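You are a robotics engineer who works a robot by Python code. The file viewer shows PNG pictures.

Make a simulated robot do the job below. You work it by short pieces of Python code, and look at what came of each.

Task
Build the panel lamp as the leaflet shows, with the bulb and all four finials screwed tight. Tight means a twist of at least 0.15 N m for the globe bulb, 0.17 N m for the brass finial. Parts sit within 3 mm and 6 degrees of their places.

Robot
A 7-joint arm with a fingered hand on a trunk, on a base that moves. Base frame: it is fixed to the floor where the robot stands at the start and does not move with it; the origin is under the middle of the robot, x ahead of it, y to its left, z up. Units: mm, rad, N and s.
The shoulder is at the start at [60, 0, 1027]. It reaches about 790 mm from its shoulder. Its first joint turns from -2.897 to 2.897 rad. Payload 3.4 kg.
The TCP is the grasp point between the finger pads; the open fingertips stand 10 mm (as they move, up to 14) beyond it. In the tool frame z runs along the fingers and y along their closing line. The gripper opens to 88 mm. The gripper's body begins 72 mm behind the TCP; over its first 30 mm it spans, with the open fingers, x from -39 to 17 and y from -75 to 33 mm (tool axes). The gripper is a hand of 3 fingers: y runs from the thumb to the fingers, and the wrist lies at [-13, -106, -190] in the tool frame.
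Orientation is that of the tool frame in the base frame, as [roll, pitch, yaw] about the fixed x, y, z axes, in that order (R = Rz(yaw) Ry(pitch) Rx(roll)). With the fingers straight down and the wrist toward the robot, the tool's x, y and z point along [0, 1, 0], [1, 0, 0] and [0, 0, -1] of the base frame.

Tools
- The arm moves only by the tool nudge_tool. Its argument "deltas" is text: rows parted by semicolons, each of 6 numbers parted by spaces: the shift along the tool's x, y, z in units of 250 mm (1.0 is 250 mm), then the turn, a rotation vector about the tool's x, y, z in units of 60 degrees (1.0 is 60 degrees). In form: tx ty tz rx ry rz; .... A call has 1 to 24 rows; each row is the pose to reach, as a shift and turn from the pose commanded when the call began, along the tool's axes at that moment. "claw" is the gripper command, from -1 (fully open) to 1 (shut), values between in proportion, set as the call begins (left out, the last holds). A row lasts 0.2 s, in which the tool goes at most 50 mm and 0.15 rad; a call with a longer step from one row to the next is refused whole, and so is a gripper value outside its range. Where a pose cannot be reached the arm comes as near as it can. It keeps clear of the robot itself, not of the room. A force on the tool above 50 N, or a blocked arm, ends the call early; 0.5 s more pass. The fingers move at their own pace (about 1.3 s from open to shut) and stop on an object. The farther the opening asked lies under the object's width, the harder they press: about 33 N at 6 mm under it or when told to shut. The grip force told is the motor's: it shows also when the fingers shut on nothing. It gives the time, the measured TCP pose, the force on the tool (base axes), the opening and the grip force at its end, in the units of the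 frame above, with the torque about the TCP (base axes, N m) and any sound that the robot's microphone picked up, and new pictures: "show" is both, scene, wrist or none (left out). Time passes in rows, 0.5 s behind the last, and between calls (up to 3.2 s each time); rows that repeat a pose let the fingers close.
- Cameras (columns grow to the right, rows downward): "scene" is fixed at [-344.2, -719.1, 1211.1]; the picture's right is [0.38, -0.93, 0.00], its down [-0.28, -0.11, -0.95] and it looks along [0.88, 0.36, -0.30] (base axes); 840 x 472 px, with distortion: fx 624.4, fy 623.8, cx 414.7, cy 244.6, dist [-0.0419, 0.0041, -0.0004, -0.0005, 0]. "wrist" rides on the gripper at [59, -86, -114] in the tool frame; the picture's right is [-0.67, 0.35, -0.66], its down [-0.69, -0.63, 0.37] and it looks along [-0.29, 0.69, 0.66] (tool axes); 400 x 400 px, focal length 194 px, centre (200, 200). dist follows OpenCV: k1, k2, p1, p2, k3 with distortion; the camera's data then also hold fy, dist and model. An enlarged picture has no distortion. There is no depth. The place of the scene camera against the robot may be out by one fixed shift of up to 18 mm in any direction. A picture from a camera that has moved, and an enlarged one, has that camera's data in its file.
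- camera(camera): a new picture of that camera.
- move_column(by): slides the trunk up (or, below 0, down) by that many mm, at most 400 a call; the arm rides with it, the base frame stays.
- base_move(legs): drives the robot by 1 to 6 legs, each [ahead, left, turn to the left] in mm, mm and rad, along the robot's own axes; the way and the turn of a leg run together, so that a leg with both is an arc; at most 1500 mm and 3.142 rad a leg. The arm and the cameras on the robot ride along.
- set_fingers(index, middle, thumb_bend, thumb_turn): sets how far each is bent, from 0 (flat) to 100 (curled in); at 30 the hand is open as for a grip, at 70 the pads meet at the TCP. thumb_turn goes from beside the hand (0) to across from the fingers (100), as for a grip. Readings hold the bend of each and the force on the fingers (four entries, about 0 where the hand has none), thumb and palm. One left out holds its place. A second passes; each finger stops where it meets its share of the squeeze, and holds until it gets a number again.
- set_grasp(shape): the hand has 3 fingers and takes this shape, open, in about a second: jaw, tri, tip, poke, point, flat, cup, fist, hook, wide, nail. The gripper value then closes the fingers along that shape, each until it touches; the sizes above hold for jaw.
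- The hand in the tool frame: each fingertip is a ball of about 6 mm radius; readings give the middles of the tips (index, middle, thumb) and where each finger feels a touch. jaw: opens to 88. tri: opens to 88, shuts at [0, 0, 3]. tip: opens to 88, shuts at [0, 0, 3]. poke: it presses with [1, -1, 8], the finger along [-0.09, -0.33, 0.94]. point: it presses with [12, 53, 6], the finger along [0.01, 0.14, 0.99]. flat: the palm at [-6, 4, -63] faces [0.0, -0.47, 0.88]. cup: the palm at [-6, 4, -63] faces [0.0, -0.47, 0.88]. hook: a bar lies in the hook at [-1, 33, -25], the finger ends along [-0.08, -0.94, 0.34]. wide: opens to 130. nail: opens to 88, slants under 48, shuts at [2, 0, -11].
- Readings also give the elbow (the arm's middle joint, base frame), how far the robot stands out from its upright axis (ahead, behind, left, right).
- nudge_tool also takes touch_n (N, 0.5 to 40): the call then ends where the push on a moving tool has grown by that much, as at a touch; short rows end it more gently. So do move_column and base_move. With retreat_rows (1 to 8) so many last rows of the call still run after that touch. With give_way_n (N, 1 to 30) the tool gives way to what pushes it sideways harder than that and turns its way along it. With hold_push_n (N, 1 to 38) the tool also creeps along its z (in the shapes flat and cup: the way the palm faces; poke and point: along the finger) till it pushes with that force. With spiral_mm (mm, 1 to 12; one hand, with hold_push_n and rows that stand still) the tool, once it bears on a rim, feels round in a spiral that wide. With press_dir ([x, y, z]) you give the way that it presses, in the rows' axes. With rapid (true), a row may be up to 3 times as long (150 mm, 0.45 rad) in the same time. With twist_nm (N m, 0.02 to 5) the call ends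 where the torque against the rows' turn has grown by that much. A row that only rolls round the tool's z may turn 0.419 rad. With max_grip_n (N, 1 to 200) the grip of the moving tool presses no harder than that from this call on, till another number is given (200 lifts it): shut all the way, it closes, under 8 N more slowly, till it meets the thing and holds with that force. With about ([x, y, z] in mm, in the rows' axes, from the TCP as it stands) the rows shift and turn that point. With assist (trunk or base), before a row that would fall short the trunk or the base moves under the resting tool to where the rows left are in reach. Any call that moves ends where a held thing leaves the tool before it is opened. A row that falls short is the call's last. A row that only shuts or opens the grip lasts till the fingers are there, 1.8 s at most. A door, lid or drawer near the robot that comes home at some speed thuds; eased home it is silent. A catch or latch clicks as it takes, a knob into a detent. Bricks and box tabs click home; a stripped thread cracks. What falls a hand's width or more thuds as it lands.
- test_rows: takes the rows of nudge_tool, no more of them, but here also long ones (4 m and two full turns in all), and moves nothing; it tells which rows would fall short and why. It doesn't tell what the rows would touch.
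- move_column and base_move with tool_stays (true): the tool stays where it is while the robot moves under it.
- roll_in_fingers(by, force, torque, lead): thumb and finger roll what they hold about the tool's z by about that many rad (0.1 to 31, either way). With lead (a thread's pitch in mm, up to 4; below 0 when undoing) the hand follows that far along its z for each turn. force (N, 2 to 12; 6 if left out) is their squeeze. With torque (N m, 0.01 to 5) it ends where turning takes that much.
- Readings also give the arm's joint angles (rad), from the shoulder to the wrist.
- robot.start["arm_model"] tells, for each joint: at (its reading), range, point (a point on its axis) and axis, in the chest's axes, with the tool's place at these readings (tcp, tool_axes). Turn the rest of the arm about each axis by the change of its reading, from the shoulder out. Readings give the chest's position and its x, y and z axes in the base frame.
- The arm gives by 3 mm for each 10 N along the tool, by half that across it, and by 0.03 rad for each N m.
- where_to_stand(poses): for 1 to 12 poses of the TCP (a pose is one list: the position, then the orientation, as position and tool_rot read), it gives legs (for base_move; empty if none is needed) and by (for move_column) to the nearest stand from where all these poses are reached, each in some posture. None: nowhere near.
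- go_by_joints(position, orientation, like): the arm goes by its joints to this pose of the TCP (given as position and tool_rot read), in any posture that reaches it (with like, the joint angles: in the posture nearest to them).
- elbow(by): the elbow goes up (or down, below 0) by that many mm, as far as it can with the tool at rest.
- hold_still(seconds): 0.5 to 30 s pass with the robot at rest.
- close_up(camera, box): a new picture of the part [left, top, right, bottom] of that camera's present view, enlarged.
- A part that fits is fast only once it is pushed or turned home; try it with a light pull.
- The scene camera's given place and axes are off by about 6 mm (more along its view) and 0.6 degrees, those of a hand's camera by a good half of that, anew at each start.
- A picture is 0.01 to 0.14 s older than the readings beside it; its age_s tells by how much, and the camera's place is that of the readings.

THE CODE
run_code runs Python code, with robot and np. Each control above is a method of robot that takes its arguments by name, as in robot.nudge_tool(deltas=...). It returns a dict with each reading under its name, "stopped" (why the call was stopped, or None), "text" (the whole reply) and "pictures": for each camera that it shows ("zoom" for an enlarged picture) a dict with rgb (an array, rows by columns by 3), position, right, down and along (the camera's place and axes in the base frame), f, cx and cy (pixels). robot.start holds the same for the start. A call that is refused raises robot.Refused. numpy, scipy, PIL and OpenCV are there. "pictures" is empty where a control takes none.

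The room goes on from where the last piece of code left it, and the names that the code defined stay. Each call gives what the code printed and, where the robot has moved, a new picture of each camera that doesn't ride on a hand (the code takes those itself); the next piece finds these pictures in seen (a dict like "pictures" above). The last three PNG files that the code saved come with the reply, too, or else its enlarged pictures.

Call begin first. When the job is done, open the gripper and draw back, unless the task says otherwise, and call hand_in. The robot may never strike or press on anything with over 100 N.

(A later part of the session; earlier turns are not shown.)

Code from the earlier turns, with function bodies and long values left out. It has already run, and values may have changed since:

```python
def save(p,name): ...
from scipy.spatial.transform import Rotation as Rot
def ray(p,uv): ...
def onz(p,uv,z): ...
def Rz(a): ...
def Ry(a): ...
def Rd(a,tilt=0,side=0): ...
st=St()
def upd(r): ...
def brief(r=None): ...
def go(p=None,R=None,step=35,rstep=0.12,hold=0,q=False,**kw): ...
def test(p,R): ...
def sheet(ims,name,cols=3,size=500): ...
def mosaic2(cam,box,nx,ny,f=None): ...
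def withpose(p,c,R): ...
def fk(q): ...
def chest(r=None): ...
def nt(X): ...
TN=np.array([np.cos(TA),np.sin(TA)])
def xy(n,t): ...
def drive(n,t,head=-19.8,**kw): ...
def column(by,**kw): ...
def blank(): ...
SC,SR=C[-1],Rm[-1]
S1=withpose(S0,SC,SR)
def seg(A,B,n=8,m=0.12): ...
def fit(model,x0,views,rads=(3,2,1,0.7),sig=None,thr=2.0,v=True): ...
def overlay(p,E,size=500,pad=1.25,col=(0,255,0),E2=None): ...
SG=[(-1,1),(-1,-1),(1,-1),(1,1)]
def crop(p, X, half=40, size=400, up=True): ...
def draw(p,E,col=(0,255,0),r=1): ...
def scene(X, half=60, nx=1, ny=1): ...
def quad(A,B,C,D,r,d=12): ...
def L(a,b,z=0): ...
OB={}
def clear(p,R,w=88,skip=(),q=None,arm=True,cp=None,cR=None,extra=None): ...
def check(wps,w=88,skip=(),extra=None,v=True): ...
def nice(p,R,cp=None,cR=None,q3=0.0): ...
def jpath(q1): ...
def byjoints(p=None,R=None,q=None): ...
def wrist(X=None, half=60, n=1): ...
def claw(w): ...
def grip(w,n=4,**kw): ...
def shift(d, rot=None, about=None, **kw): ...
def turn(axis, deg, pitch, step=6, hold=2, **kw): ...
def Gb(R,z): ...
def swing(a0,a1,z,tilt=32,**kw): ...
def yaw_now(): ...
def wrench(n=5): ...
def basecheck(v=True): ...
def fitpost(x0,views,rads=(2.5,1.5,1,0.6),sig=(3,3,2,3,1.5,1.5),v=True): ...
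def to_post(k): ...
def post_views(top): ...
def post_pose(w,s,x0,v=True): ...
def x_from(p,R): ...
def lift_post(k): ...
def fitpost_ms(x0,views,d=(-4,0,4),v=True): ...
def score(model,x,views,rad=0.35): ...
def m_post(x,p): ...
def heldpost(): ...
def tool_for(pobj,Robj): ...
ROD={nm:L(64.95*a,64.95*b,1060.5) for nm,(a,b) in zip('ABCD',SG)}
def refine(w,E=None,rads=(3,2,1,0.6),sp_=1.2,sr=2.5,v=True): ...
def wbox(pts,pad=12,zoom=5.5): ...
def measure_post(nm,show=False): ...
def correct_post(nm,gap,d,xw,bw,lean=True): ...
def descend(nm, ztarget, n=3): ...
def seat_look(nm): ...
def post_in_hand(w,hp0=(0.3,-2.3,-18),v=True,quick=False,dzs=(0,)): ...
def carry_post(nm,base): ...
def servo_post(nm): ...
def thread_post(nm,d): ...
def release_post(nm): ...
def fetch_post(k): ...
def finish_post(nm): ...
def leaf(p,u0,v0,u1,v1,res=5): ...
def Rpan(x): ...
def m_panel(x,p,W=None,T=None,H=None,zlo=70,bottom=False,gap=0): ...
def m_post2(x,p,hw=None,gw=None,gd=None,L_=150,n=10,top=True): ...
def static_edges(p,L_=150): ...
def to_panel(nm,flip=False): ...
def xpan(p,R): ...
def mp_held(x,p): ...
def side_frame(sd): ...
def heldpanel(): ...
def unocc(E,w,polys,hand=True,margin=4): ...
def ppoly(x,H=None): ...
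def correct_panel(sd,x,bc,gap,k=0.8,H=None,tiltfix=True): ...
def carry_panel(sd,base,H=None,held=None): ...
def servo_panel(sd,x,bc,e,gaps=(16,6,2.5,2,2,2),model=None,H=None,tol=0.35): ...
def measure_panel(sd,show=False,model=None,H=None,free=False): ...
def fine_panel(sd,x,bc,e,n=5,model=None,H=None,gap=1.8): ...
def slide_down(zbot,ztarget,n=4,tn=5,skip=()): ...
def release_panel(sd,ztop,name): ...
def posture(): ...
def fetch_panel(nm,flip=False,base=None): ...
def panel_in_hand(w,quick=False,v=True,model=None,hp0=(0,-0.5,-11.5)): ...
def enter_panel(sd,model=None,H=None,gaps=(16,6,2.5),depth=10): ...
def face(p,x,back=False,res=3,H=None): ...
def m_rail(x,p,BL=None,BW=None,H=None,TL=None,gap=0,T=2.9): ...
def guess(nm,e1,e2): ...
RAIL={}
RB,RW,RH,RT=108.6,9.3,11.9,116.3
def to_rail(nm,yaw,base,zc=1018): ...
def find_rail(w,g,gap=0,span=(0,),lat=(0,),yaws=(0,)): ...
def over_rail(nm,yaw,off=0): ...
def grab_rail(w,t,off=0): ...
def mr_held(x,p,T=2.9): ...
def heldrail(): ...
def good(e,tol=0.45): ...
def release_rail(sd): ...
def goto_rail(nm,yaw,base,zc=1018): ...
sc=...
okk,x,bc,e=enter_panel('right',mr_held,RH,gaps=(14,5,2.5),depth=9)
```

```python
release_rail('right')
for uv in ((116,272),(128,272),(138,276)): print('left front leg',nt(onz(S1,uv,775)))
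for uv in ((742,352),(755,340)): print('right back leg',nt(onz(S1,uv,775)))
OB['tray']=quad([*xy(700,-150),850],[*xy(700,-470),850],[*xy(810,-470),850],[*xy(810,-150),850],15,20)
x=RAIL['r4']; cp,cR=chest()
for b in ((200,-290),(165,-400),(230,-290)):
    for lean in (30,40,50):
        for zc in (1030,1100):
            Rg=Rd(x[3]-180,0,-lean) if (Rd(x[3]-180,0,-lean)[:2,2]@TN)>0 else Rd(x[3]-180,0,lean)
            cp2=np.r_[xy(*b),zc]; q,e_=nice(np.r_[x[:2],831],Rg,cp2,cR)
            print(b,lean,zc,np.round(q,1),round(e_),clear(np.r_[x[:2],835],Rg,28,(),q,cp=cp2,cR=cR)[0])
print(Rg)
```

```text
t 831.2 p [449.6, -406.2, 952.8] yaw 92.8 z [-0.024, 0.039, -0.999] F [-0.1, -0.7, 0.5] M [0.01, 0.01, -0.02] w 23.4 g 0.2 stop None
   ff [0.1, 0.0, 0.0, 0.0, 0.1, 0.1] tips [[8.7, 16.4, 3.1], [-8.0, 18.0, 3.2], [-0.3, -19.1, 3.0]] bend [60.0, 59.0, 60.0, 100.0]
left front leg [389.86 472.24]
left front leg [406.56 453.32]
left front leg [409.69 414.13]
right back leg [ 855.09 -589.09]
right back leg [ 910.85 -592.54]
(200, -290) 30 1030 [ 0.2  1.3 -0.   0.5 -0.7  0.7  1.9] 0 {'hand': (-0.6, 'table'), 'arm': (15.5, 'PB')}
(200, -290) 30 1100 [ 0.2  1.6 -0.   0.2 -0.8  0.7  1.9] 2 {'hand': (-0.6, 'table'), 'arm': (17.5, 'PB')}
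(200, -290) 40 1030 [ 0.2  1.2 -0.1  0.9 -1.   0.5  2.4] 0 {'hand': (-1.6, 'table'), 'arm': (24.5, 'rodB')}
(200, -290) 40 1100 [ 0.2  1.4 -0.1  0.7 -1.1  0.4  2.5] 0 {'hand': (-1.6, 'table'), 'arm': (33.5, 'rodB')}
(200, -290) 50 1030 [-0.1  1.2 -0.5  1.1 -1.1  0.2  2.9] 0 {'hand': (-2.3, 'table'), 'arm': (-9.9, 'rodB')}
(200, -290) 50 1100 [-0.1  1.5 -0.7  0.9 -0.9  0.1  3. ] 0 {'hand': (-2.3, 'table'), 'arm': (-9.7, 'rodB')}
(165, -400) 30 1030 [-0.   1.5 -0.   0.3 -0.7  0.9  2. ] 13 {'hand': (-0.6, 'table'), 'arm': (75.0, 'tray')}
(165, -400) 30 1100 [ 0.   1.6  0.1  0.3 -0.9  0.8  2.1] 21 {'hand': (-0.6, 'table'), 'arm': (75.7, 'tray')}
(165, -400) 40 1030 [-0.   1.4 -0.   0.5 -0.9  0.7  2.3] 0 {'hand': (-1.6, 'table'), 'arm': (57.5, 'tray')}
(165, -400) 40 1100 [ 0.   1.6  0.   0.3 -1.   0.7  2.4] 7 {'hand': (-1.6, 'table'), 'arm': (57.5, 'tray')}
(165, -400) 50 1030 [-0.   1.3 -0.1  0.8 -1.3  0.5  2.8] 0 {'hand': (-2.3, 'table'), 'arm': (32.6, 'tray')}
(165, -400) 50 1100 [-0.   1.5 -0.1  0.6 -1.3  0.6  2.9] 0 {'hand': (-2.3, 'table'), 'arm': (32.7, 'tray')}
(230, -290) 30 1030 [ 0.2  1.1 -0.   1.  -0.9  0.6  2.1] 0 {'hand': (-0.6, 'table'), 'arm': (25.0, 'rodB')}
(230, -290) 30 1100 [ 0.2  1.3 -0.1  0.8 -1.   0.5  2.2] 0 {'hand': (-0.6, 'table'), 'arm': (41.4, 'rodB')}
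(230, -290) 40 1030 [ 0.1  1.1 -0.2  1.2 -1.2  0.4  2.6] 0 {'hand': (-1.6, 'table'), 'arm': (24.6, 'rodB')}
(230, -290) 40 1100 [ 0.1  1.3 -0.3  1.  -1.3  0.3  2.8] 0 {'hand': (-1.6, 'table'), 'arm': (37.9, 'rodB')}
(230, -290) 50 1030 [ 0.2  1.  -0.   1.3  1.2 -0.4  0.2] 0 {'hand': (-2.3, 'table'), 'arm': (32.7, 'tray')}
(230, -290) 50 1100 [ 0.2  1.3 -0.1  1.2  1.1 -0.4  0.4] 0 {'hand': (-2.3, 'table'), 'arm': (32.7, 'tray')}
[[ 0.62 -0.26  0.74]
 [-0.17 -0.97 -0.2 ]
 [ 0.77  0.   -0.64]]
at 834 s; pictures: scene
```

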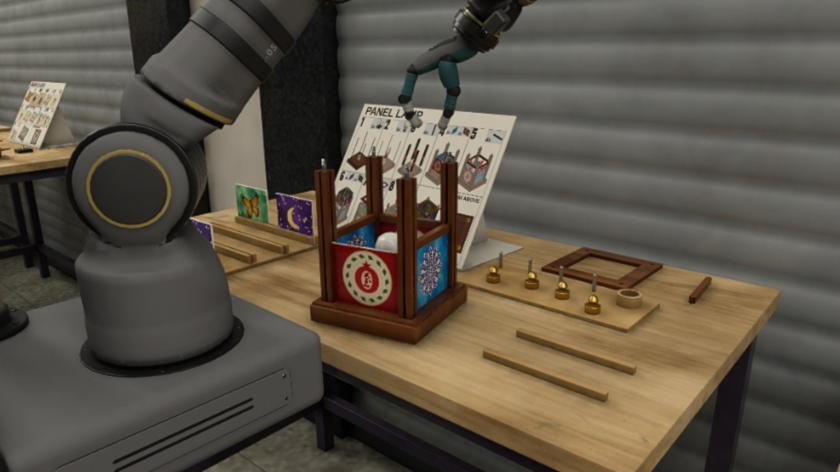

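```python
p=withpose(mosaic2('scene',[280,390,380,465],1,1),SC,SR); p2=withpose(mosaic2('scene',[85,230,215,330],1,1),SC,SR)
sheet([p,p2],'a.png',2,840)
```

```text
at 834 s; pictures: a.png
```

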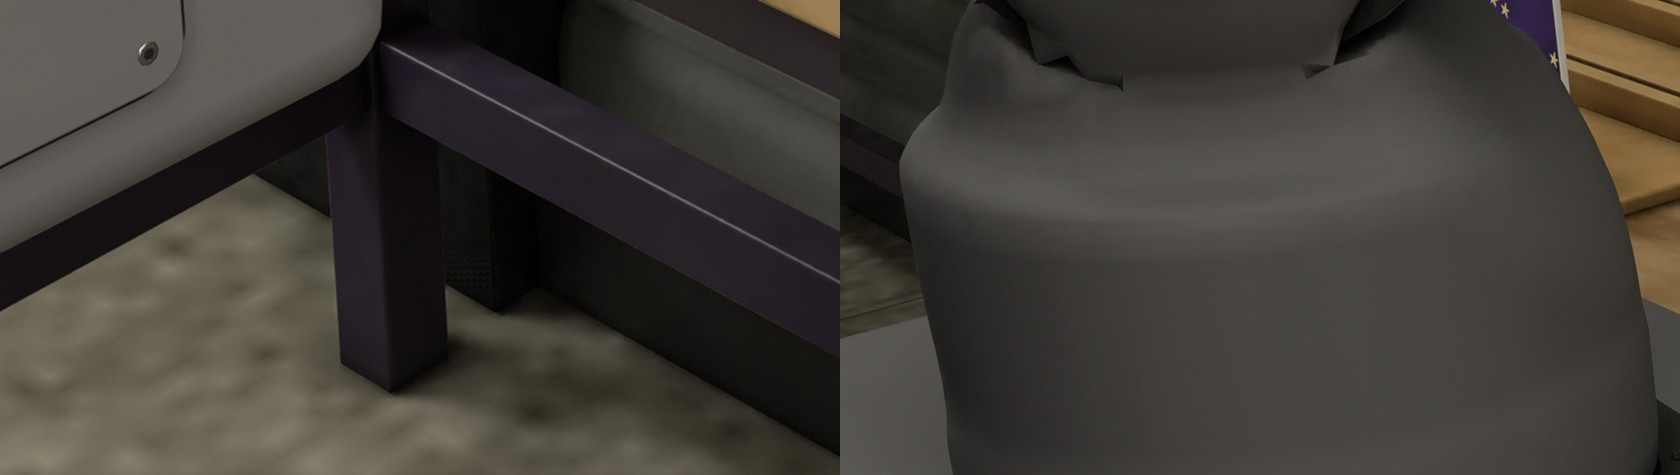

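```python
for uv in ((342,362),(391,392),(448,357)): print('foot',nt(onz(p,uv,0)))
for uv in ((92,240),(560,465),(780,290),(700,400),(322,191)): print('top',nt(onz(S1,uv,820.6)))
for uv in ((113,270),(124,272),(135,276)):
    o,d=ray(S1,uv); print([ (n_,round(float(nt(o+d*(n_-nt(o)[0])/(TN@d[:2]))[1]))) for n_ in (405,420,435,450,470)])
blank()
```

```text
foot [956.32 585.25]
foot [956.96 547.49]
foot [994.98 548.12]
top [392.38 584.61]
top [ 389.37 -547.23]
top [1035.08 -592.35]
top [ 598.13 -608.82]
top [1026.69  579.31]
[(405, 528), (420, 569), (435, 609), (450, 650), (470, 705)]
[(405, 470), (420, 509), (435, 548), (450, 587), (470, 639)]
[(405, 417), (420, 455), (435, 492), (450, 529), (470, 579)]
at 834 s; pictures: z.png
```

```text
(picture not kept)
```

```python
x=RAIL['r4']; Rg=Rd(x[3]-180,0,45)
if Rg[:2,2]@TN<0: Rg=Rd(x[3]-180,0,-45)
go(np.r_[st.p[:2],1130],Rd(-20),q=True,step=25)
upd(robot.set_grasp(shape='tip'))
go(np.r_[xy(560,-330),1130],Rd(-40),q=True,step=25,claw=claw(30))
column(1015-chest()[0][2],tool_stays=True)
drive(152,-400)
G=np.r_[x[:2]-8*TN,829.5]
wps=[(np.r_[xy(720,-510),1020],Rd(-80,0,25) if Rd(-80,0,25)[:2,2]@TN>0 else Rd(-80,0,-25)),(G+[0,0,70]-np.r_[50*TN,0],Rg),(G+[0,0,25],Rg)]
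print(check(wps,30)); print(test(*wps[-1]),test(G,Rg))
```

```text
t 842.2 p [413.0, -499.4, 1129.4] yaw -40.2 z [0.004, -0.002, -1.0] F [0.7, -0.2, 0.5] M [0.0, -0.01, -0.01] w 31.8 g 0.1 stop None
t 844.0 p [412.0, -668.9, 1128.4] yaw -40.0 z [-0.002, -0.001, -1.0] F [1.1, -0.4, 0.4] M [0.0, 0.0, 0.03] w 31.8 g 0.0 stop None
base [ 153.29 -399.81] -19.871975854665546 1015.1 [8.0, -430.0, -0.345]
[ 505. -724. 1020.] {'hand': (147.2, 'tray'), 'arm': (132.4, 'table')} ikerr 0.1 [ 1.02  0.27  0.97  1.77 -0.88  0.65  1.62]
[ 654. -762.  900.] {'hand': (53.7, 'tray'), 'arm': (109.9, 'tray')} ikerr 0.0 [ 0.33  0.96  0.54  1.22 -1.66  0.84  2.74]
[ 701. -779.  854.] {'hand': (17.5, 'table'), 'arm': (64.9, 'tray')} ikerr 0.1 [ 0.2   1.3   0.54  0.72 -1.62  0.83  2.53]
True
every row is in reach
fingertips at the last pose, as now bent (base frame): [[697.0, -799.0, 853.0], [669.0, -766.0, 877.0], [708.0, -757.0, 853.0]] every row is in reach
fingertips at the last pose, as now bent (base frame): [[697.0, -798.0, 828.0], [669.0, -766.0, 852.0], [708.0, -757.0, 828.0]]
at 844 s; pictures: scene
```

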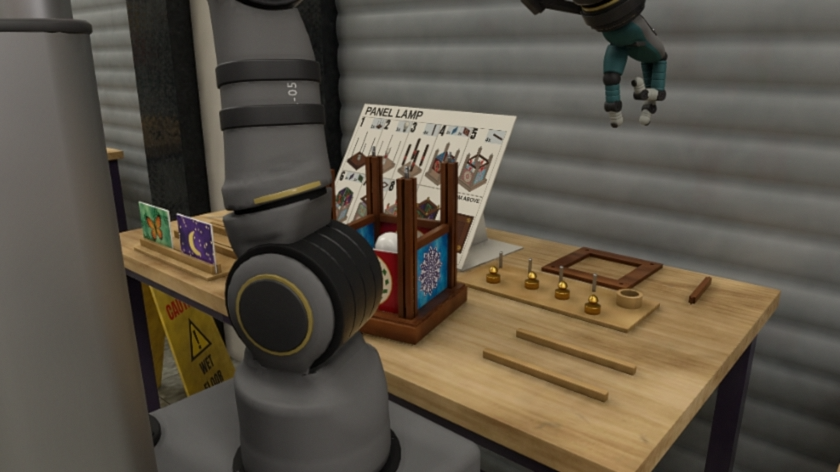

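```python
for p_,R_ in wps: go(p_,R_,step=20,q=True)
brief(); print(st.last['joint angles'],st.last['elbow'])
w=wrist(x[:3],90,3); xw,sc=find_rail(w,x,0,(-2,2),(-1.5,1.5)); print('moved',xw[:4]-x[:4])
s=scene(x[:3]+[0,0,20],(80,45))
sheet([overlay(w,m_rail(xw,w),450,1.6),crop(s,x[:3]+[0,0,20],50,450)],'a.png',2,450)
```

```text
t 850.0 p [701.5, -778.1, 855.1] yaw -104.8 z [0.682, -0.179, -0.709] F [0.8, 0.1, -0.1] M [-0.01, -0.01, 0.01] w 31.8 g 0.1 stop None
[0.188, 1.285, 0.508, 0.724, -1.587, 0.82, 2.531] [297.3, -567.2, 1061.2]
rail [ 709.74 -782.3   832.56   75.32] score 0.48
moved [ 1.04 -0.36 -0.04  0.28]
at 850 s; pictures: scene, a.png
```

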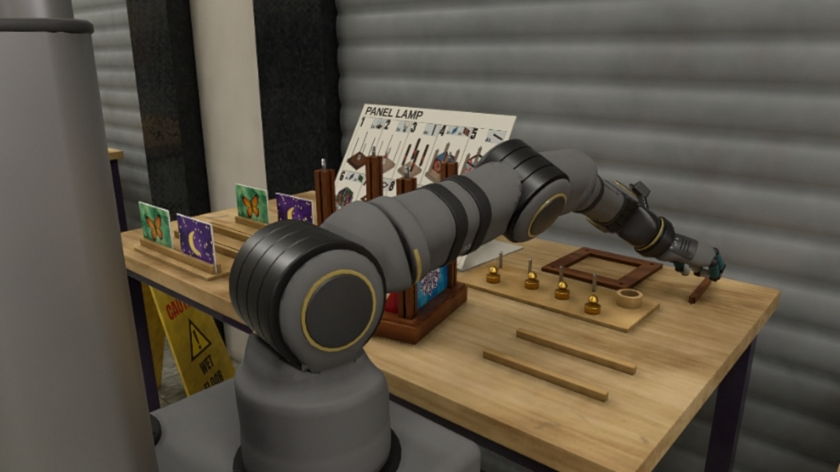

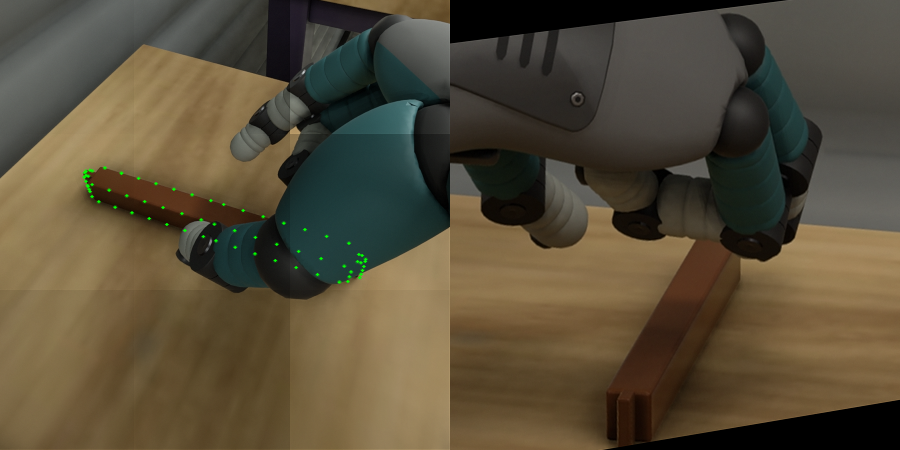

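```python
G=np.r_[xw[:2]-4*TN,829.3]; G=np.r_[xw[:2]-4*Rpan(xw)[:2,1]*np.sign(Rpan(xw)[:2,1]@TN),829.3]-Rg@[0,-0.5,0]
go(G+[0,0,12],step=4,touch_n=2,q=True); r=go(G,step=1,touch_n=1.5); print(r['finger forces'])
if r['stopped']: shift([0,0,0.8],q=True)
grip(0,9,max_grip_n=8); print(st.last.get('touch'),st.last['mean force'])
go(st.p+[0,0,15],step=2.5)
s=scene(x[:3]+[0,0,15],(80,45)); w=wrist(x[:3],80,2)
sheet([crop(w,x[:3],70,450),crop(s,x[:3]+[0,0,15],45,450)],'a.png',2,450)
```

```text
t 854.3 p [704.6, -780.1, 830.9] yaw -104.8 z [0.682, -0.179, -0.709] F [0.2, -0.3, 1.0] M [0.02, -0.03, 0.01] w 31.8 g 0.0 stop None
[0.0, 0.0, 0.0, 0.0, 0.0, 0.1]
t 856.8 p [705.1, -782.2, 830.3] yaw -104.9 z [0.686, -0.18, -0.705] F [0.2, 0.2, 0.7] M [-0.02, -0.04, -0.02] w 6.0 g 3.5 stop None
   ff [3.8, 0.0, 0.1, 0.0, 4.4, 0.0] tips [[0.8, 7.0, 3.2], [-7.2, -3.1, -45.8], [-0.7, -12.5, 1.6]] bend [68.0, 98.0, 66.0, 100.0]
[[1.7, 3.1, 3.9], None, [0.0, -8.2, 2.9]] [-0.04, -0.11, 0.33]
t 858.5 p [706.9, -780.7, 845.2] yaw -104.8 z [0.684, -0.179, -0.707] F [0.2, 0.4, -0.3] M [-0.02, 0.0, 0.01] w 6.0 g 3.9 stop None
at 859 s; pictures: scene, a.png
```

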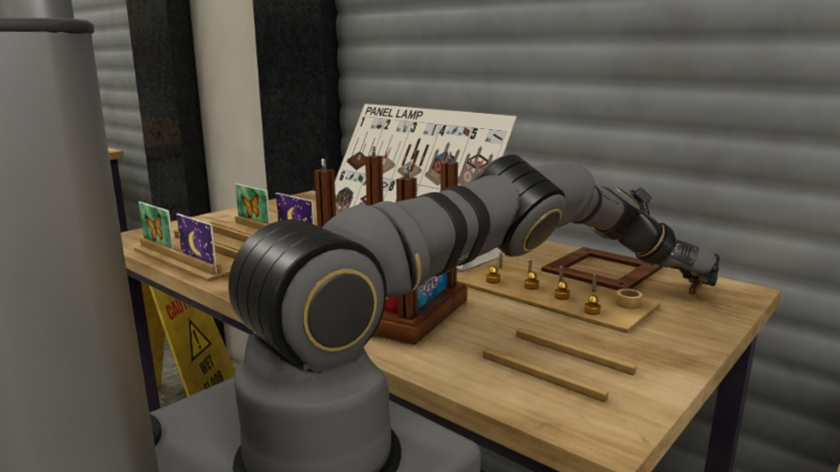

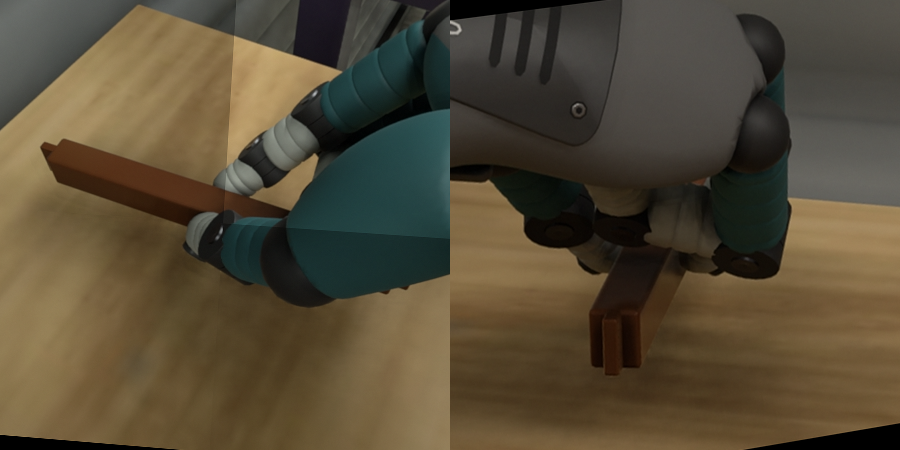

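```python
Rn=Rz(35)@Rg; Pn=np.r_[xy(690,-535),829.3]
wps=[(st.p+[0,0,30]-np.r_[25*TN,0],Rg),(np.r_[xy(780,-535),880],Rg),(Pn+[0,0,40],Rn),(Pn+[0,0,10],Rn)]
if check(wps,10):
    for p_,R_ in wps: go(p_,R_,step=12,rstep=0.07,q=True)
    r=go(Pn-[0,0,2],step=1,touch_n=1.2)
    grip(28,6); go(st.p+[0,0,15],step=4,q=True); go(st.p+[0,0,60],step=12,q=True)
    g=np.r_[Pn[:2]+4*Rn[:2,2]/0.707,832.6,x[3]-180+35,0,0]
    s=scene(g[:3],(90,50)); xs,sc=find_rail(s,g,0,(-6,0,6),(-3,0,3),(-4,0,4))
    save(draw(s,m_rail(xs,s)),'a.png')
```

```text
[ 682. -773.  874.] {'hand': (17.3, 'table'), 'arm': (64.8, 'tray')} ikerr 0.0 [ 0.24  1.12  0.48  0.96 -1.6   0.81  2.64]
[ 553. -768.  880.] {'hand': (21.0, 'tray'), 'arm': (85.2, 'tray')} ikerr 0.3 [ 0.8   0.85  0.89  1.77 -2.05  0.94  3.  ]
[ 468. -737.  869.] {'hand': (31.6, 'tray'), 'arm': (114.2, 'tray')} ikerr 0.0 [ 1.47  0.83  1.13  2.16 -2.73  0.37  2.98]
[ 468. -737.  839.] {'hand': (2.3, 'table'), 'arm': (93.5, 'table')} ikerr 0.0 [ 1.44  0.95  1.08  2.15 -2.81  0.44  2.97]
t 868.8 p [467.9, -734.6, 830.4] yaw -69.9 z [0.665, 0.247, -0.705] F [1.0, -0.1, 1.0] M [0.01, -0.04, -0.02] w 6.0 g 3.6 stop stopped in row 12: the force on the tool changed by as much as was asked; the commanded pose now lies on the row's line, as far along as the tool got
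t 871.5 p [468.0, -734.4, 830.6] yaw -69.9 z [0.666, 0.246, -0.705] F [-0.2, 0.7, 1.1] M [0.02, -0.05, -0.02] w 26.8 g 0.0 stop None
   ff [1.3, 0.0, 0.1, 0.0, 0.0, 0.0] tips [[-0.3, 19.7, 3.3], [-6.8, -4.0, -39.9], [0.9, -20.6, 3.3]] bend [57.0, 93.0, 58.0, 100.0]
rail [ 471.45 -732.37  832.4   -68.22] score 0.81
at 874 s; pictures: scene, a.png
```

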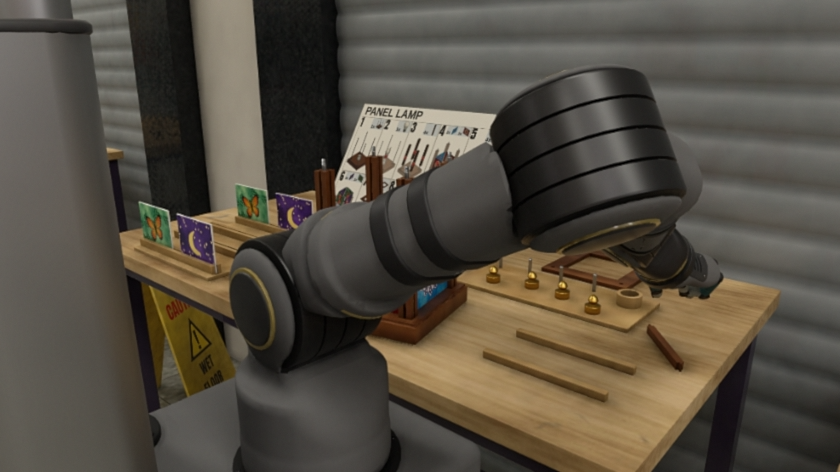

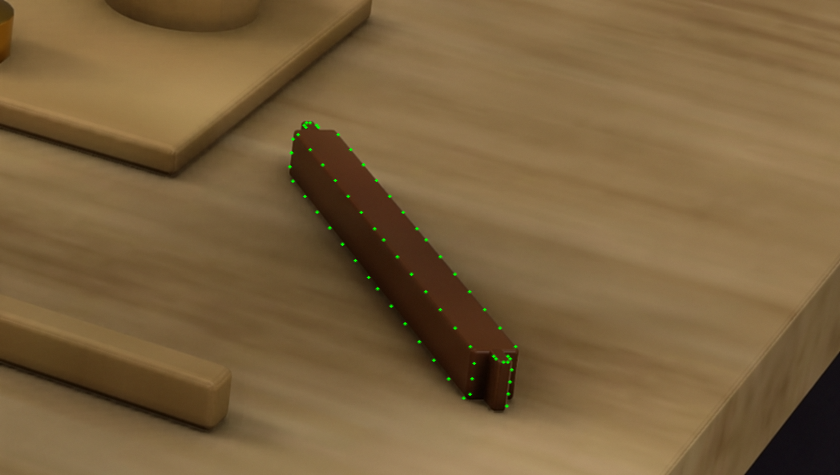

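```python
RAIL['r4']=xs.copy()
print(st.last['joint angles'])
wps=[(np.r_[xy(700,-530),1000],Rd(-70,0,0) if False else Rot.from_rotvec(0.5*Rot.from_matrix(Rd(-70)@st.R.T).as_rotvec()).as_matrix()@st.R),(np.r_[xy(680,-520),1120],Rd(-60))]
if check(wps,28):
    for p_,R_ in wps: go(p_,R_,step=20,rstep=0.08)
    drive(90,-400)
    upd(robot.set_grasp(shape='tri'))
    print(st.last['joint angles']); qn,e=nice(st.p,st.R); print(qn,e); jpath(qn)
```

```text
[1.632, 1.031, 1.405, 2.161, -2.238, 0.489, 2.349]
[ 479. -736. 1000.] {'hand': (62.8, 'tray'), 'arm': (131.9, 'table')} ikerr 0.1 [ 1.48  0.65  1.53  1.86 -1.29  0.79  1.57]
[ 464. -720. 1120.] {'hand': (145.3, 'tray'), 'arm': (131.9, 'table')} ikerr 0.0 [ 1.23  0.57  1.59  1.4  -1.11  1.35  0.98]
t 875.9 p [478.1, -735.8, 1000.3] yaw -70.1 z [0.36, 0.136, -0.923] F [0.0, 0.2, -0.6] M [-0.03, 0.0, 0.02] w 27.6 g 0.1 stop None
t 877.7 p [460.7, -717.4, 1118.9] yaw -60.0 z [0.002, 0.003, -1.0] F [-0.3, 0.0, -0.8] M [0.0, -0.03, 0.0] w 27.6 g 0.0 stop None
t 878.9 p [401.8, -696.1, 1119.2] yaw -60.2 z [0.004, 0.004, -1.0] F [0.0, -0.6, 0.1] M [-0.02, -0.02, 0.03] w 27.6 g 0.1 stop None
base [  91.09 -400.63] -19.877366644485146 1016.5 [-48.9, -406.7, -0.354]
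[1.244, 0.569, 1.595, 1.417, -1.105, 1.34, 0.993]
[ 0.16  0.13  0.    1.43 -0.36  1.04  0.65] 0.039784620693464647
[ 404. -698. 1119.] {'hand': (239.3, 'rodB'), 'arm': (133.8, 'table')}
[ 412. -688. 1089.] {'hand': (216.2, 'rodB'), 'arm': (133.8, 'table')}
[ 416. -682. 1069.] {'hand': (198.4, 'rodC'), 'arm': (133.8, 'table')}
[ 416. -680. 1058.] {'hand': (186.5, 'tray'), 'arm': (133.8, 'table')}
[ 415. -680. 1056.] {'hand': (184.8, 'tray'), 'arm': (133.8, 'table')}
[ 414. -682. 1062.] {'hand': (191.4, 'rodC'), 'arm': (133.8, 'table')}
[ 411. -685. 1075.] {'hand': (203.7, 'rodC'), 'arm': (133.8, 'table')}
[ 407. -690. 1095.] {'hand': (218.7, 'rodB'), 'arm': (133.8, 'table')}
[ 402. -696. 1119.] {'hand': (238.1, 'rodB'), 'arm': (133.8, 'table')}
at 880 s; pictures: scene
```

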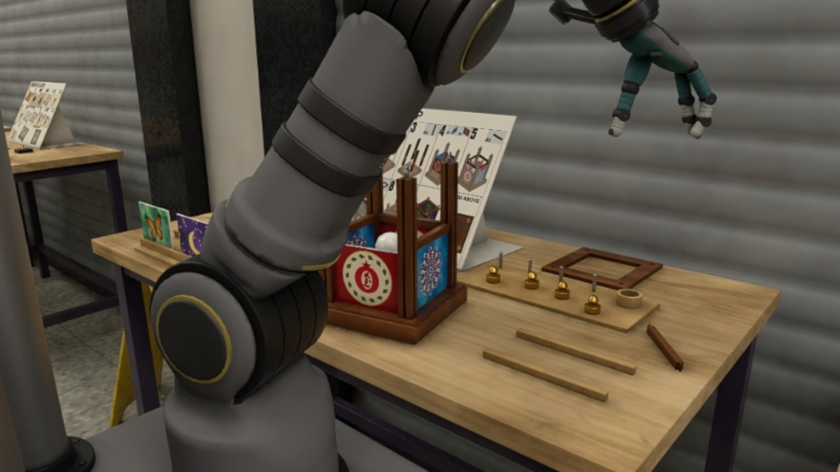

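```python
byjoints(q=qn)
x=RAIL['r4']; Rg=Rd(x[3])
drive(130,-400)
if check([(np.r_[x[:2],1080],Rg),(np.r_[x[:2],900],Rg)],30):
    go(np.r_[x[:2],1080],Rg,claw=claw(28),q=True); go(np.r_[x[:2],900],Rg,q=True,step=25)
    w=wrist(x[:3],110,3); xw,sc=find_rail(w,x,0,(-2,2),(-1.5,1.5)); print('moved',xw[:4]-x[:4])
    if sc>0.55:
        w,t,sc=over_rail('r4',x[3])
        if sc>0.5 and np.linalg.norm(t[:2])<4: grab_rail(w,t)
```

```text
t 882.4 p [401.7, -695.0, 1119.6] yaw -60.0 z [0.006, 0.006, -1.0] F [0.5, -0.3, -0.6] M [0.01, 0.0, -0.01] w 87.7 g 0.2 stop None
[0.264, 0.133, 0.113, 1.422, -0.377, 1.047, 0.648]
t 883.5 p [437.4, -709.6, 1120.4] yaw -60.0 z [0.003, 0.007, -1.0] F [0.6, 0.0, -0.1] M [0.0, -0.01, 0.0] w 87.7 g 0.2 stop None
base [ 129.84 -400.5 ] -19.877368030207094 1016.1 [-12.2, -418.8, -0.344]
[ 471. -732. 1080.] {'hand': (210.7, 'tray'), 'arm': (133.4, 'table')} ikerr 0.3 [ 0.21  0.31  0.09  1.31 -0.51  1.05  0.87]
[ 471. -732.  900.] {'hand': (46.1, 'tray'), 'arm': (133.4, 'table')} ikerr 0.0 [ 0.13  0.47 -0.01  1.69 -0.75  0.6   1.26]
rail [ 471.35 -733.05  832.15  -67.96] score 0.84
moved [-0.1  -0.68 -0.25  0.27]
[ 472. -733.  867.] {'hand': (29.0, 'tray'), 'arm': (133.4, 'table')} ikerr 0.2 [ 0.07  0.53 -0.08  1.71 -0.79  0.52  1.34]
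[ 472. -733.  835.] {'hand': (3.8, 'table'), 'arm': (131.2, 'tray')} ikerr 0.2 [ 0.03  0.6  -0.13  1.72 -0.85  0.46  1.43]
t 889.2 p [471.5, -732.4, 836.7] yaw -68.2 z [0.003, 0.003, -1.0] F [1.1, 0.7, 0.5] M [0.01, 0.0, -0.05] w 28.0 g 0.1 stop None
rail [ 471.57 -732.17  832.47  -68.22] score 0.48
seen in tool [0.2  0.03 3.74]
at 889 s; pictures: scene, a.png
```

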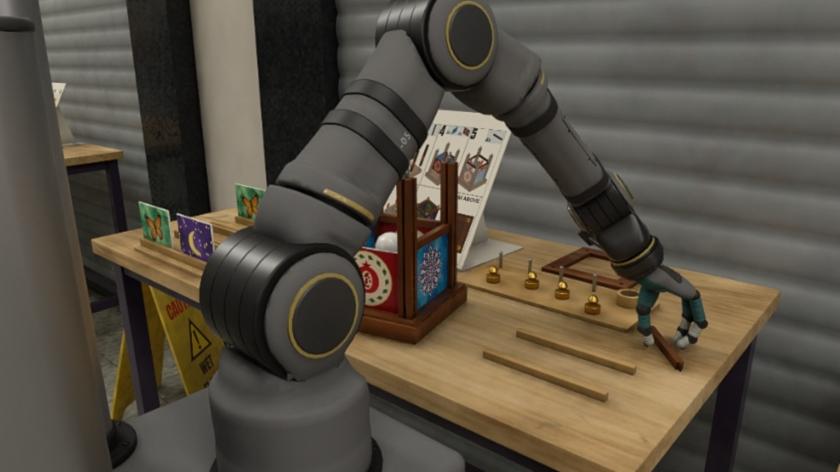

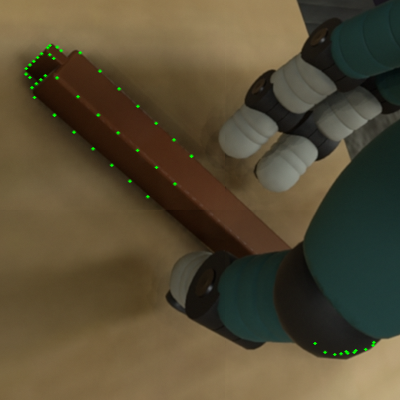

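```python
grab_rail(w,t)
if st.sc>0.7:
    carry_panel('front',(0,-130),RH,heldrail())
    okk,x,bc,e=enter_panel('front',mr_held,RH,gaps=(14,5,2.5),depth=9)
    if okk:
        slide_down(bc[2],941.6,3,skip=('in_front_low',))
        w=wrist(st.mp,80,2); save(crop(w,st.mp,75,400),'b.png')
```

```text
t 892.2 p [472.1, -731.5, 829.0] yaw -68.3 z [0.003, 0.003, -1.0] F [0.0, 0.3, 0.8] M [0.0, -0.01, 0.02] w 28.0 g 0.1 stop stopped in row 12: the force on the tool changed by as much as was asked; the commanded pose now lies on the row's line, as far along as the tool got
t 895.6 p [471.9, -732.5, 832.2] yaw -68.3 z [0.003, 0.003, -1.0] F [-0.8, 0.0, 0.4] M [-0.02, 0.03, 0.02] w 3.7 g 9.3 stop None
   ff [5.2, 4.6, 0.1, 0.0, 10.0, 0.1] tips [[7.9, 7.5, 3.7], [-7.1, 9.0, 3.9], [0.1, -10.4, 2.4]] bend [68.0, 68.0, 67.0, 100.0]
[-0.02, 0.05, -0.01] [[8.3, 3.1, 4.3], [-6.9, 3.6, 3.0], [0.1, -7.6, 3.1]]
t 898.4 p [472.4, -731.8, 890.9] yaw -68.3 z [0.003, 0.003, -1.0] F [0.2, -0.9, 0.3] M [0.03, 0.0, -0.01] w 3.6 g 8.5 stop None
score 0.89 in tool [-0.81 -2.08 -1.98] angles [ 1.41 -3.55 -0.1 ]
t 903.1 p [443.7, -428.8, 1103.4] yaw -68.2 z [0.003, 0.003, -1.0] F [-0.5, 0.1, 1.0] M [-0.02, 0.01, -0.01] w 3.6 g 9.0 stop None
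base [   1.4 -126.4] -19.87736665851942 1016.7 [-39.5, -118.3, -0.348]
[ 394. -335. 1087.] {'hand': (37.0, 'rodB'), 'arm': (134.0, 'table'), 'held': (17.4, 'rodB')} ikerr 0.0 [ 0.38 -0.01  0.12  1.67  0.32  0.98 -0.6 ]
t 906.6 p [391.8, -335.6, 1076.7] yaw -7.1 z [-0.062, 0.008, -0.998] F [-0.7, 0.1, 0.3] M [-0.03, -0.01, -0.01] w 3.6 g 8.8 stop None
sc 0.83 med 0.09 0.10 normal [-1.19 -1.4 ] along -0.11 gap [21.08 21.5 ] tilt 3.39 joint-wrist [-0.16 -0.06  0.58]
sc 0.84 med 0.09 0.09 normal [-0.01  0.24] along -0.04 gap [14.1  14.88] tilt 1.02 joint-wrist [-0.03 -0.42  0.29]
sc 0.88 med 0.08 0.09 normal [1.09 1.22] along -0.93 gap [4.6 4.6] tilt -0.18 joint-wrist [-0.22  0.04  0.55]
sc 0.88 med 0.08 0.11 normal [-0.4 -0.5] along 0.11 gap [3.15 3.19] tilt -0.18 joint-wrist [-0.31 -0.38  0.44]
sc 0.87 med 0.08 0.10 normal [-0.09 -0.14] along -0.27 gap [1.9  2.09] tilt -0.56 joint-wrist [-0.13 -0.38  0.34]
t 912.9 p [393.4, -335.9, 1046.9] yaw -6.6 z [0.008, 0.005, -1.0] F [1.2, 0.3, -0.6] M [0.01, 0.02, -0.03] w 3.6 g 8.6 stop None
[-0.1, -0.38, -0.11]
sc 0.78 med 0.09 0.09 normal [-0.07  0.13] along -0.75 gap [-7.76 -8.04] tilt -0.28 joint-wrist [-0.22 -0.46  0.21]
[ 394. -334.  950.] {'hand': (20.3, 'bulb'), 'arm': (91.3, 'rodB')} ikerr 0.0 [ 0.37  0.07  0.09  2.06  0.64  0.52 -0.99]
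   z 1016.3 [-0.16, -0.21, -0.19] [0.01, 0.01, -0.01]
   z 985.8 [1.2, -0.51, -0.04] [-0.01, 0.0, -0.02]
   z 954.5 [0.21, 0.1, -0.25] [0.01, -0.01, 0.03]
t 920.8 p [391.5, -334.9, 952.3] yaw -6.6 z [0.008, 0.005, -1.0] F [0.4, -0.2, 1.1] M [0.0, -0.01, 0.02] w 2.7 g 8.4 stop stopped in row 7: the force on the tool changed by as much as was asked; the commanded pose now lies on the row's line, as far along as the tool got
[-0.03, -0.3, 0.94] bottom z 943.0
at 921 s; pictures: scene, a.png, b.png
```

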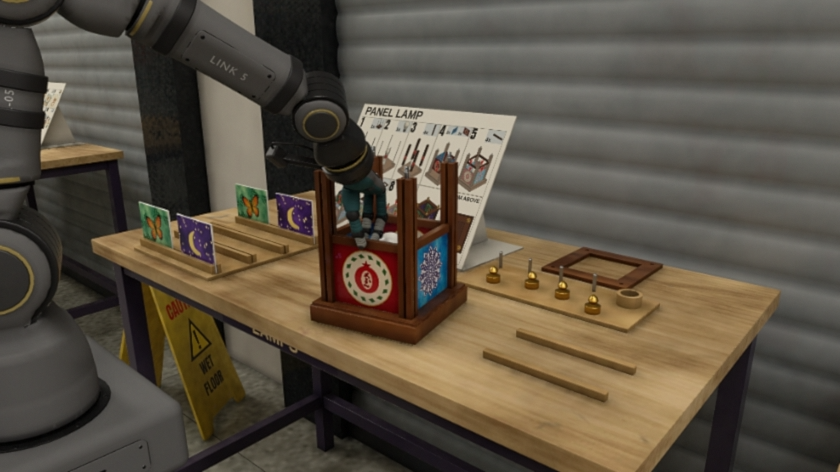

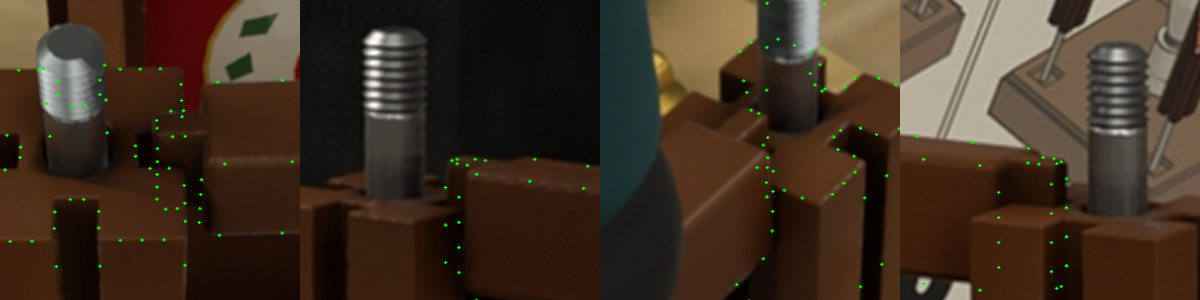

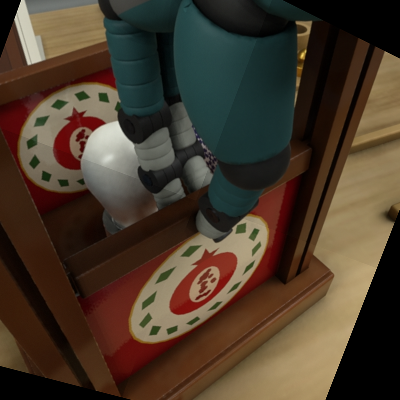

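```python
release_rail('front')
s=scene(L(0,0,945),(115,65)); w=refine(wbox([L(78*a,78*b,950) for a,b in SG]+list(ROD.values())),v=False)
E=[]
for sd in ('front','right','left','back'):
    c,yaw=side_frame(sd); g=np.r_[c[:2],953.5,yaw,0,0]
    def m(y,p): 
        x=g.copy(); x[2]=y[0]; x[5]=y[1]; R=Rpan(x); sx=np.sign((R.T@(p['position']-x[:3]))[0])
        return np.vstack([seg(x[:3]+R@[a*4.65,50,z],x[:3]+R@[a*4.65,-50,z],14) for a,z in ((-sx,0),(sx,-11.9))])
    y=fit(m,[953.5,0],[s],(2,1,0.6),v=False); print(sd,y); E.append(m(y,s))
save(draw(s,np.vstack(E)),'b.png')
ATOL=0.7
fetch_panel('green2')
```

```text
t 923.4 p [391.5, -334.7, 952.1] yaw -6.6 z [0.008, 0.005, -1.0] F [-0.3, 0.5, -0.1] M [-0.02, -0.01, 0.0] w 23.2 g 0.1 stop None
   ff [0.0, 0.0, 0.1, 0.1, 0.0, 0.0] tips [[6.9, 18.2, 3.2], [-7.2, 18.0, 3.5], [-0.5, -19.2, 2.7]] bend [59.0, 59.0, 60.0, 100.0]
front [954.42   0.19]
right [954.53   0.28]
left [954.16   0.12]
back [954.66   0.09]
t 930.0 p [653.6, -54.0, 1131.0] yaw -18.7 z [0.002, -0.008, -1.0] F [-0.6, 0.6, 0.1] M [0.02, -0.01, 0.0] w 23.2 g 0.0 stop None
base [151.17 223.09] -19.707005438061323 1016.4 [213.8, 155.4, -0.346]
[ 759.  133. 1131.] {'hand': (201.8, 'purple2'), 'arm': (133.7, 'table')} ikerr 0.3 [ 0.01  0.16  0.47  1.37 -0.36  1.05  0.5 ]
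[759. 133. 906.] {'hand': (74.8, 'table'), 'arm': (133.7, 'table')} ikerr 0.0 [-0.12  0.32  0.31  1.91 -0.81  0.43  1.03]
t 935.7 p [759.6, 133.7, 905.4] yaw -18.6 z [-0.001, 0.0, -1.0] F [-0.5, -0.8, 0.4] M [-0.02, -0.02, -0.01] w 24.3 g 0.0 stop None
seen in tool [  0.62   0.16 -13.23] med 0.04
t 939.1 p [760.4, 133.7, 905.2] yaw -18.6 z [0.0, 0.002, -1.0] F [0.3, 0.4, -0.1] M [0.01, 0.0, 0.03] w 0.0 g 9.7 stop None
   ff [3.4, 5.7, 0.0, 0.1, 9.1, 0.0] tips [[7.4, 4.9, 3.1], [-7.6, 5.2, 4.3], [-0.1, -5.6, 1.9]] bend [70.0, 70.0, 70.0, 100.0]
t 943.2 p [759.1, 133.6, 1015.5] yaw -18.6 z [0.0, 0.002, -1.0] F [0.0, 0.1, -0.7] M [0.01, 0.01, -0.02] w 0.0 g 10.3 stop None
score 0.86 in tool [ -0.19   0.18 -12.67] angles [-4.    2.47 -0.76]
[-0.047, 0.175, 0.377, 1.717, -0.461, 0.698, 0.651]
at 943 s; pictures: scene, b.png, a.png
```

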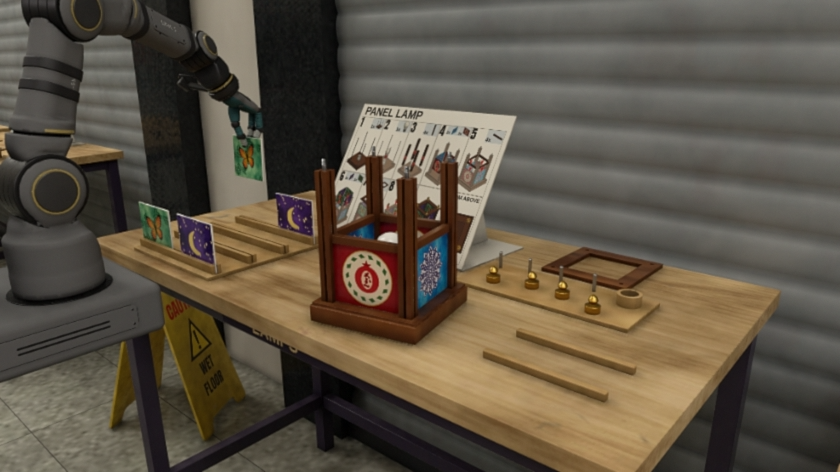

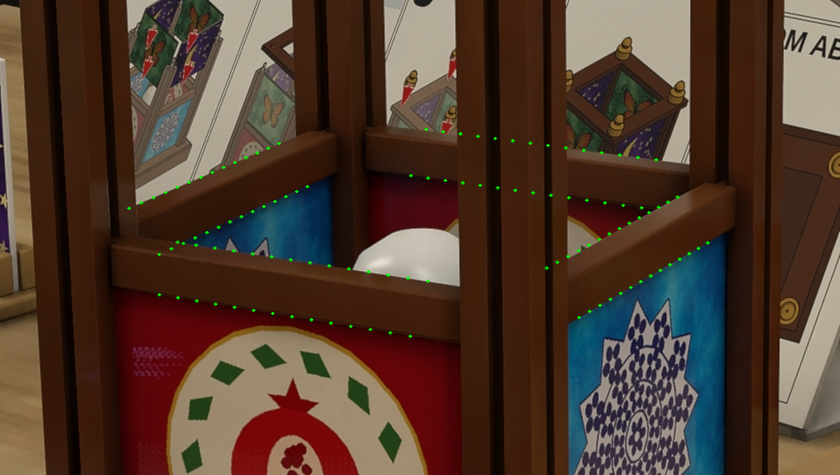

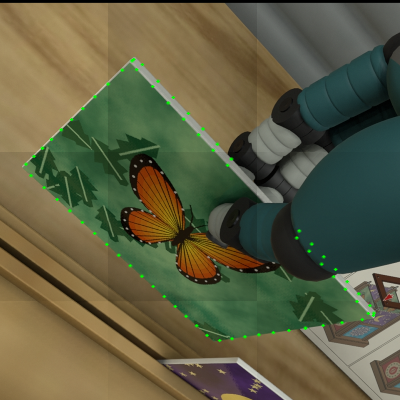

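```python
def put_upper(sd,base,name):
    carry_panel(sd,base)
    okk,x,bc,e=enter_panel(sd)
    if not okk: return False
    shift([0,0,0],Rz(x[3])@Ry(-x[4]*0.8)@Rz(-x[3]),bc,q=True)
    if not slide_down(bc[2],954.5,2): return False
    if st.mp[2]>1037: print('too high'); return False
    release_panel(sd,1044,name); return True
print(put_upper('back',(80,-150),'in_back_up'))
```

```text
t 947.5 p [566.4, -184.1, 1177.2] yaw -19.0 z [-0.0, 0.001, -1.0] F [-0.1, -0.3, 0.3] M [0.01, -0.01, -0.01] w 0.0 g 10.4 stop None
base [  75.48 -139.69] -19.877363180993402 1015.8 [24.9, -156.8, -0.347]
[ 522. -348. 1153.] {'hand': (91.0, 'rodD'), 'arm': (133.1, 'table'), 'held': (17.7, 'rodD')} ikerr 0.0 [ 0.39  0.14  0.26  1.33  0.3   1.07 -0.52]
t 950.7 p [523.2, -347.8, 1144.0] yaw -2.0 z [0.044, 0.012, -0.999] F [0.3, 1.7, -0.7] M [0.03, 0.03, 0.0] w 0.0 g 10.1 stop None
sc 0.84 med 0.10 0.06 normal [1.81 0.53] along -0.68 gap [22.81 23.16] tilt -0.13 joint-wrist [-0.16 -0.1   0.2 ]
sc 0.85 med 0.11 0.06 normal [0.7  0.21] along -0.51 gap [15.04 15.64] tilt -0.55 joint-wrist [-0.04 -0.07  0.03]
sc 0.86 med 0.11 0.05 normal [0.02 0.55] along -0.71 gap [5.64 5.92] tilt 0.03 joint-wrist [ 0.09 -0.57 -0.13]
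sc 0.87 med 0.10 0.05 normal [-0.02  0.52] along -0.24 gap [2.19 2.58] tilt -0.04 joint-wrist [ 0.05 -0.11 -0.06]
sc 0.86 med 0.10 0.05 normal [-0.84 -1.36] along 0.72 gap [1.85 1.34] tilt 0.06 joint-wrist [ 0.44 -0.73 -0.55]
sc 0.85 med 0.10 0.07 normal [-0.26 -0.73] along 0.13 gap [2.29 1.85] tilt 0.08 joint-wrist [ 0.31 -0.77 -0.4 ]
sc 0.80 med 0.10 0.06 normal [-1.34  1.03] along 0.21 gap [2.17 1.46] tilt 0.25 joint-wrist [-0.14 -0.38  0.15]
sc 0.80 med 0.10 0.05 normal [-1.07  0.51] along 0.46 gap [2.26 1.76] tilt 0.32 joint-wrist [ 0.1  -0.19 -0.13]
sc 0.79 med 0.10 0.06 normal [0.72 1.15] along 0.67 gap [2.33 1.78] tilt 0.39 joint-wrist [-0.2  -0.27  0.2 ]
sc 0.80 med 0.12 0.05 normal [ 1.09 -0.15] along -0.05 gap [1.35 2.03] tilt -0.11 joint-wrist [ 0.2  -0.65 -0.23]
t 960.3 p [521.6, -348.5, 1113.8] yaw -2.2 z [0.038, 0.005, -0.999] F [0.0, 0.2, 0.4] M [0.04, -0.05, -0.02] w 0.0 g 10.0 stop None
[-0.03, 0.28, -0.41]
sc 0.79 med 0.12 0.07 normal [ 0.67 -0.91] along -0.77 gap [-9.63 -7.47] tilt 0.11 joint-wrist [ 0.08  0.   -0.08]
[ 522. -347. 1028.] {'hand': (39.3, 'PD'), 'arm': (110.9, 'rodB')} ikerr 0.0 [ 0.4   0.13  0.26  1.74  0.4   0.69 -0.68]
   z 1073.5 [0.08, -0.22, -0.3] [0.0, -0.03, 0.03]
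   z 1035.7 [0.09, -0.12, -0.08] [-0.02, 0.01, 0.02]
t 967.5 p [521.3, -349.0, 1031.2] yaw -2.2 z [0.038, 0.005, -0.999] F [-0.4, -0.6, 1.2] M [0.03, -0.01, 0.03] w 0.0 g 10.3 stop stopped in row 7: the force on the tool changed by as much as was asked; the commanded pose now lies on the row's line, as far along as the tool got
[-0.13, -0.11, 1.22] bottom z 954.6
t 970.1 p [521.1, -348.5, 1031.0] yaw -2.2 z [0.038, 0.005, -0.999] F [0.5, 0.2, -0.1] M [-0.03, 0.01, 0.01] w 16.2 g 0.0 stop None
   ff [0.0, 0.0, 0.1, 0.0, 0.0, 0.0] tips [[7.3, 13.8, 3.2], [-7.4, 14.9, 3.6], [-0.3, -14.9, 3.9]] bend [62.0, 62.0, 63.0, 100.0]
True
at 973 s; pictures: scene, a.png
```

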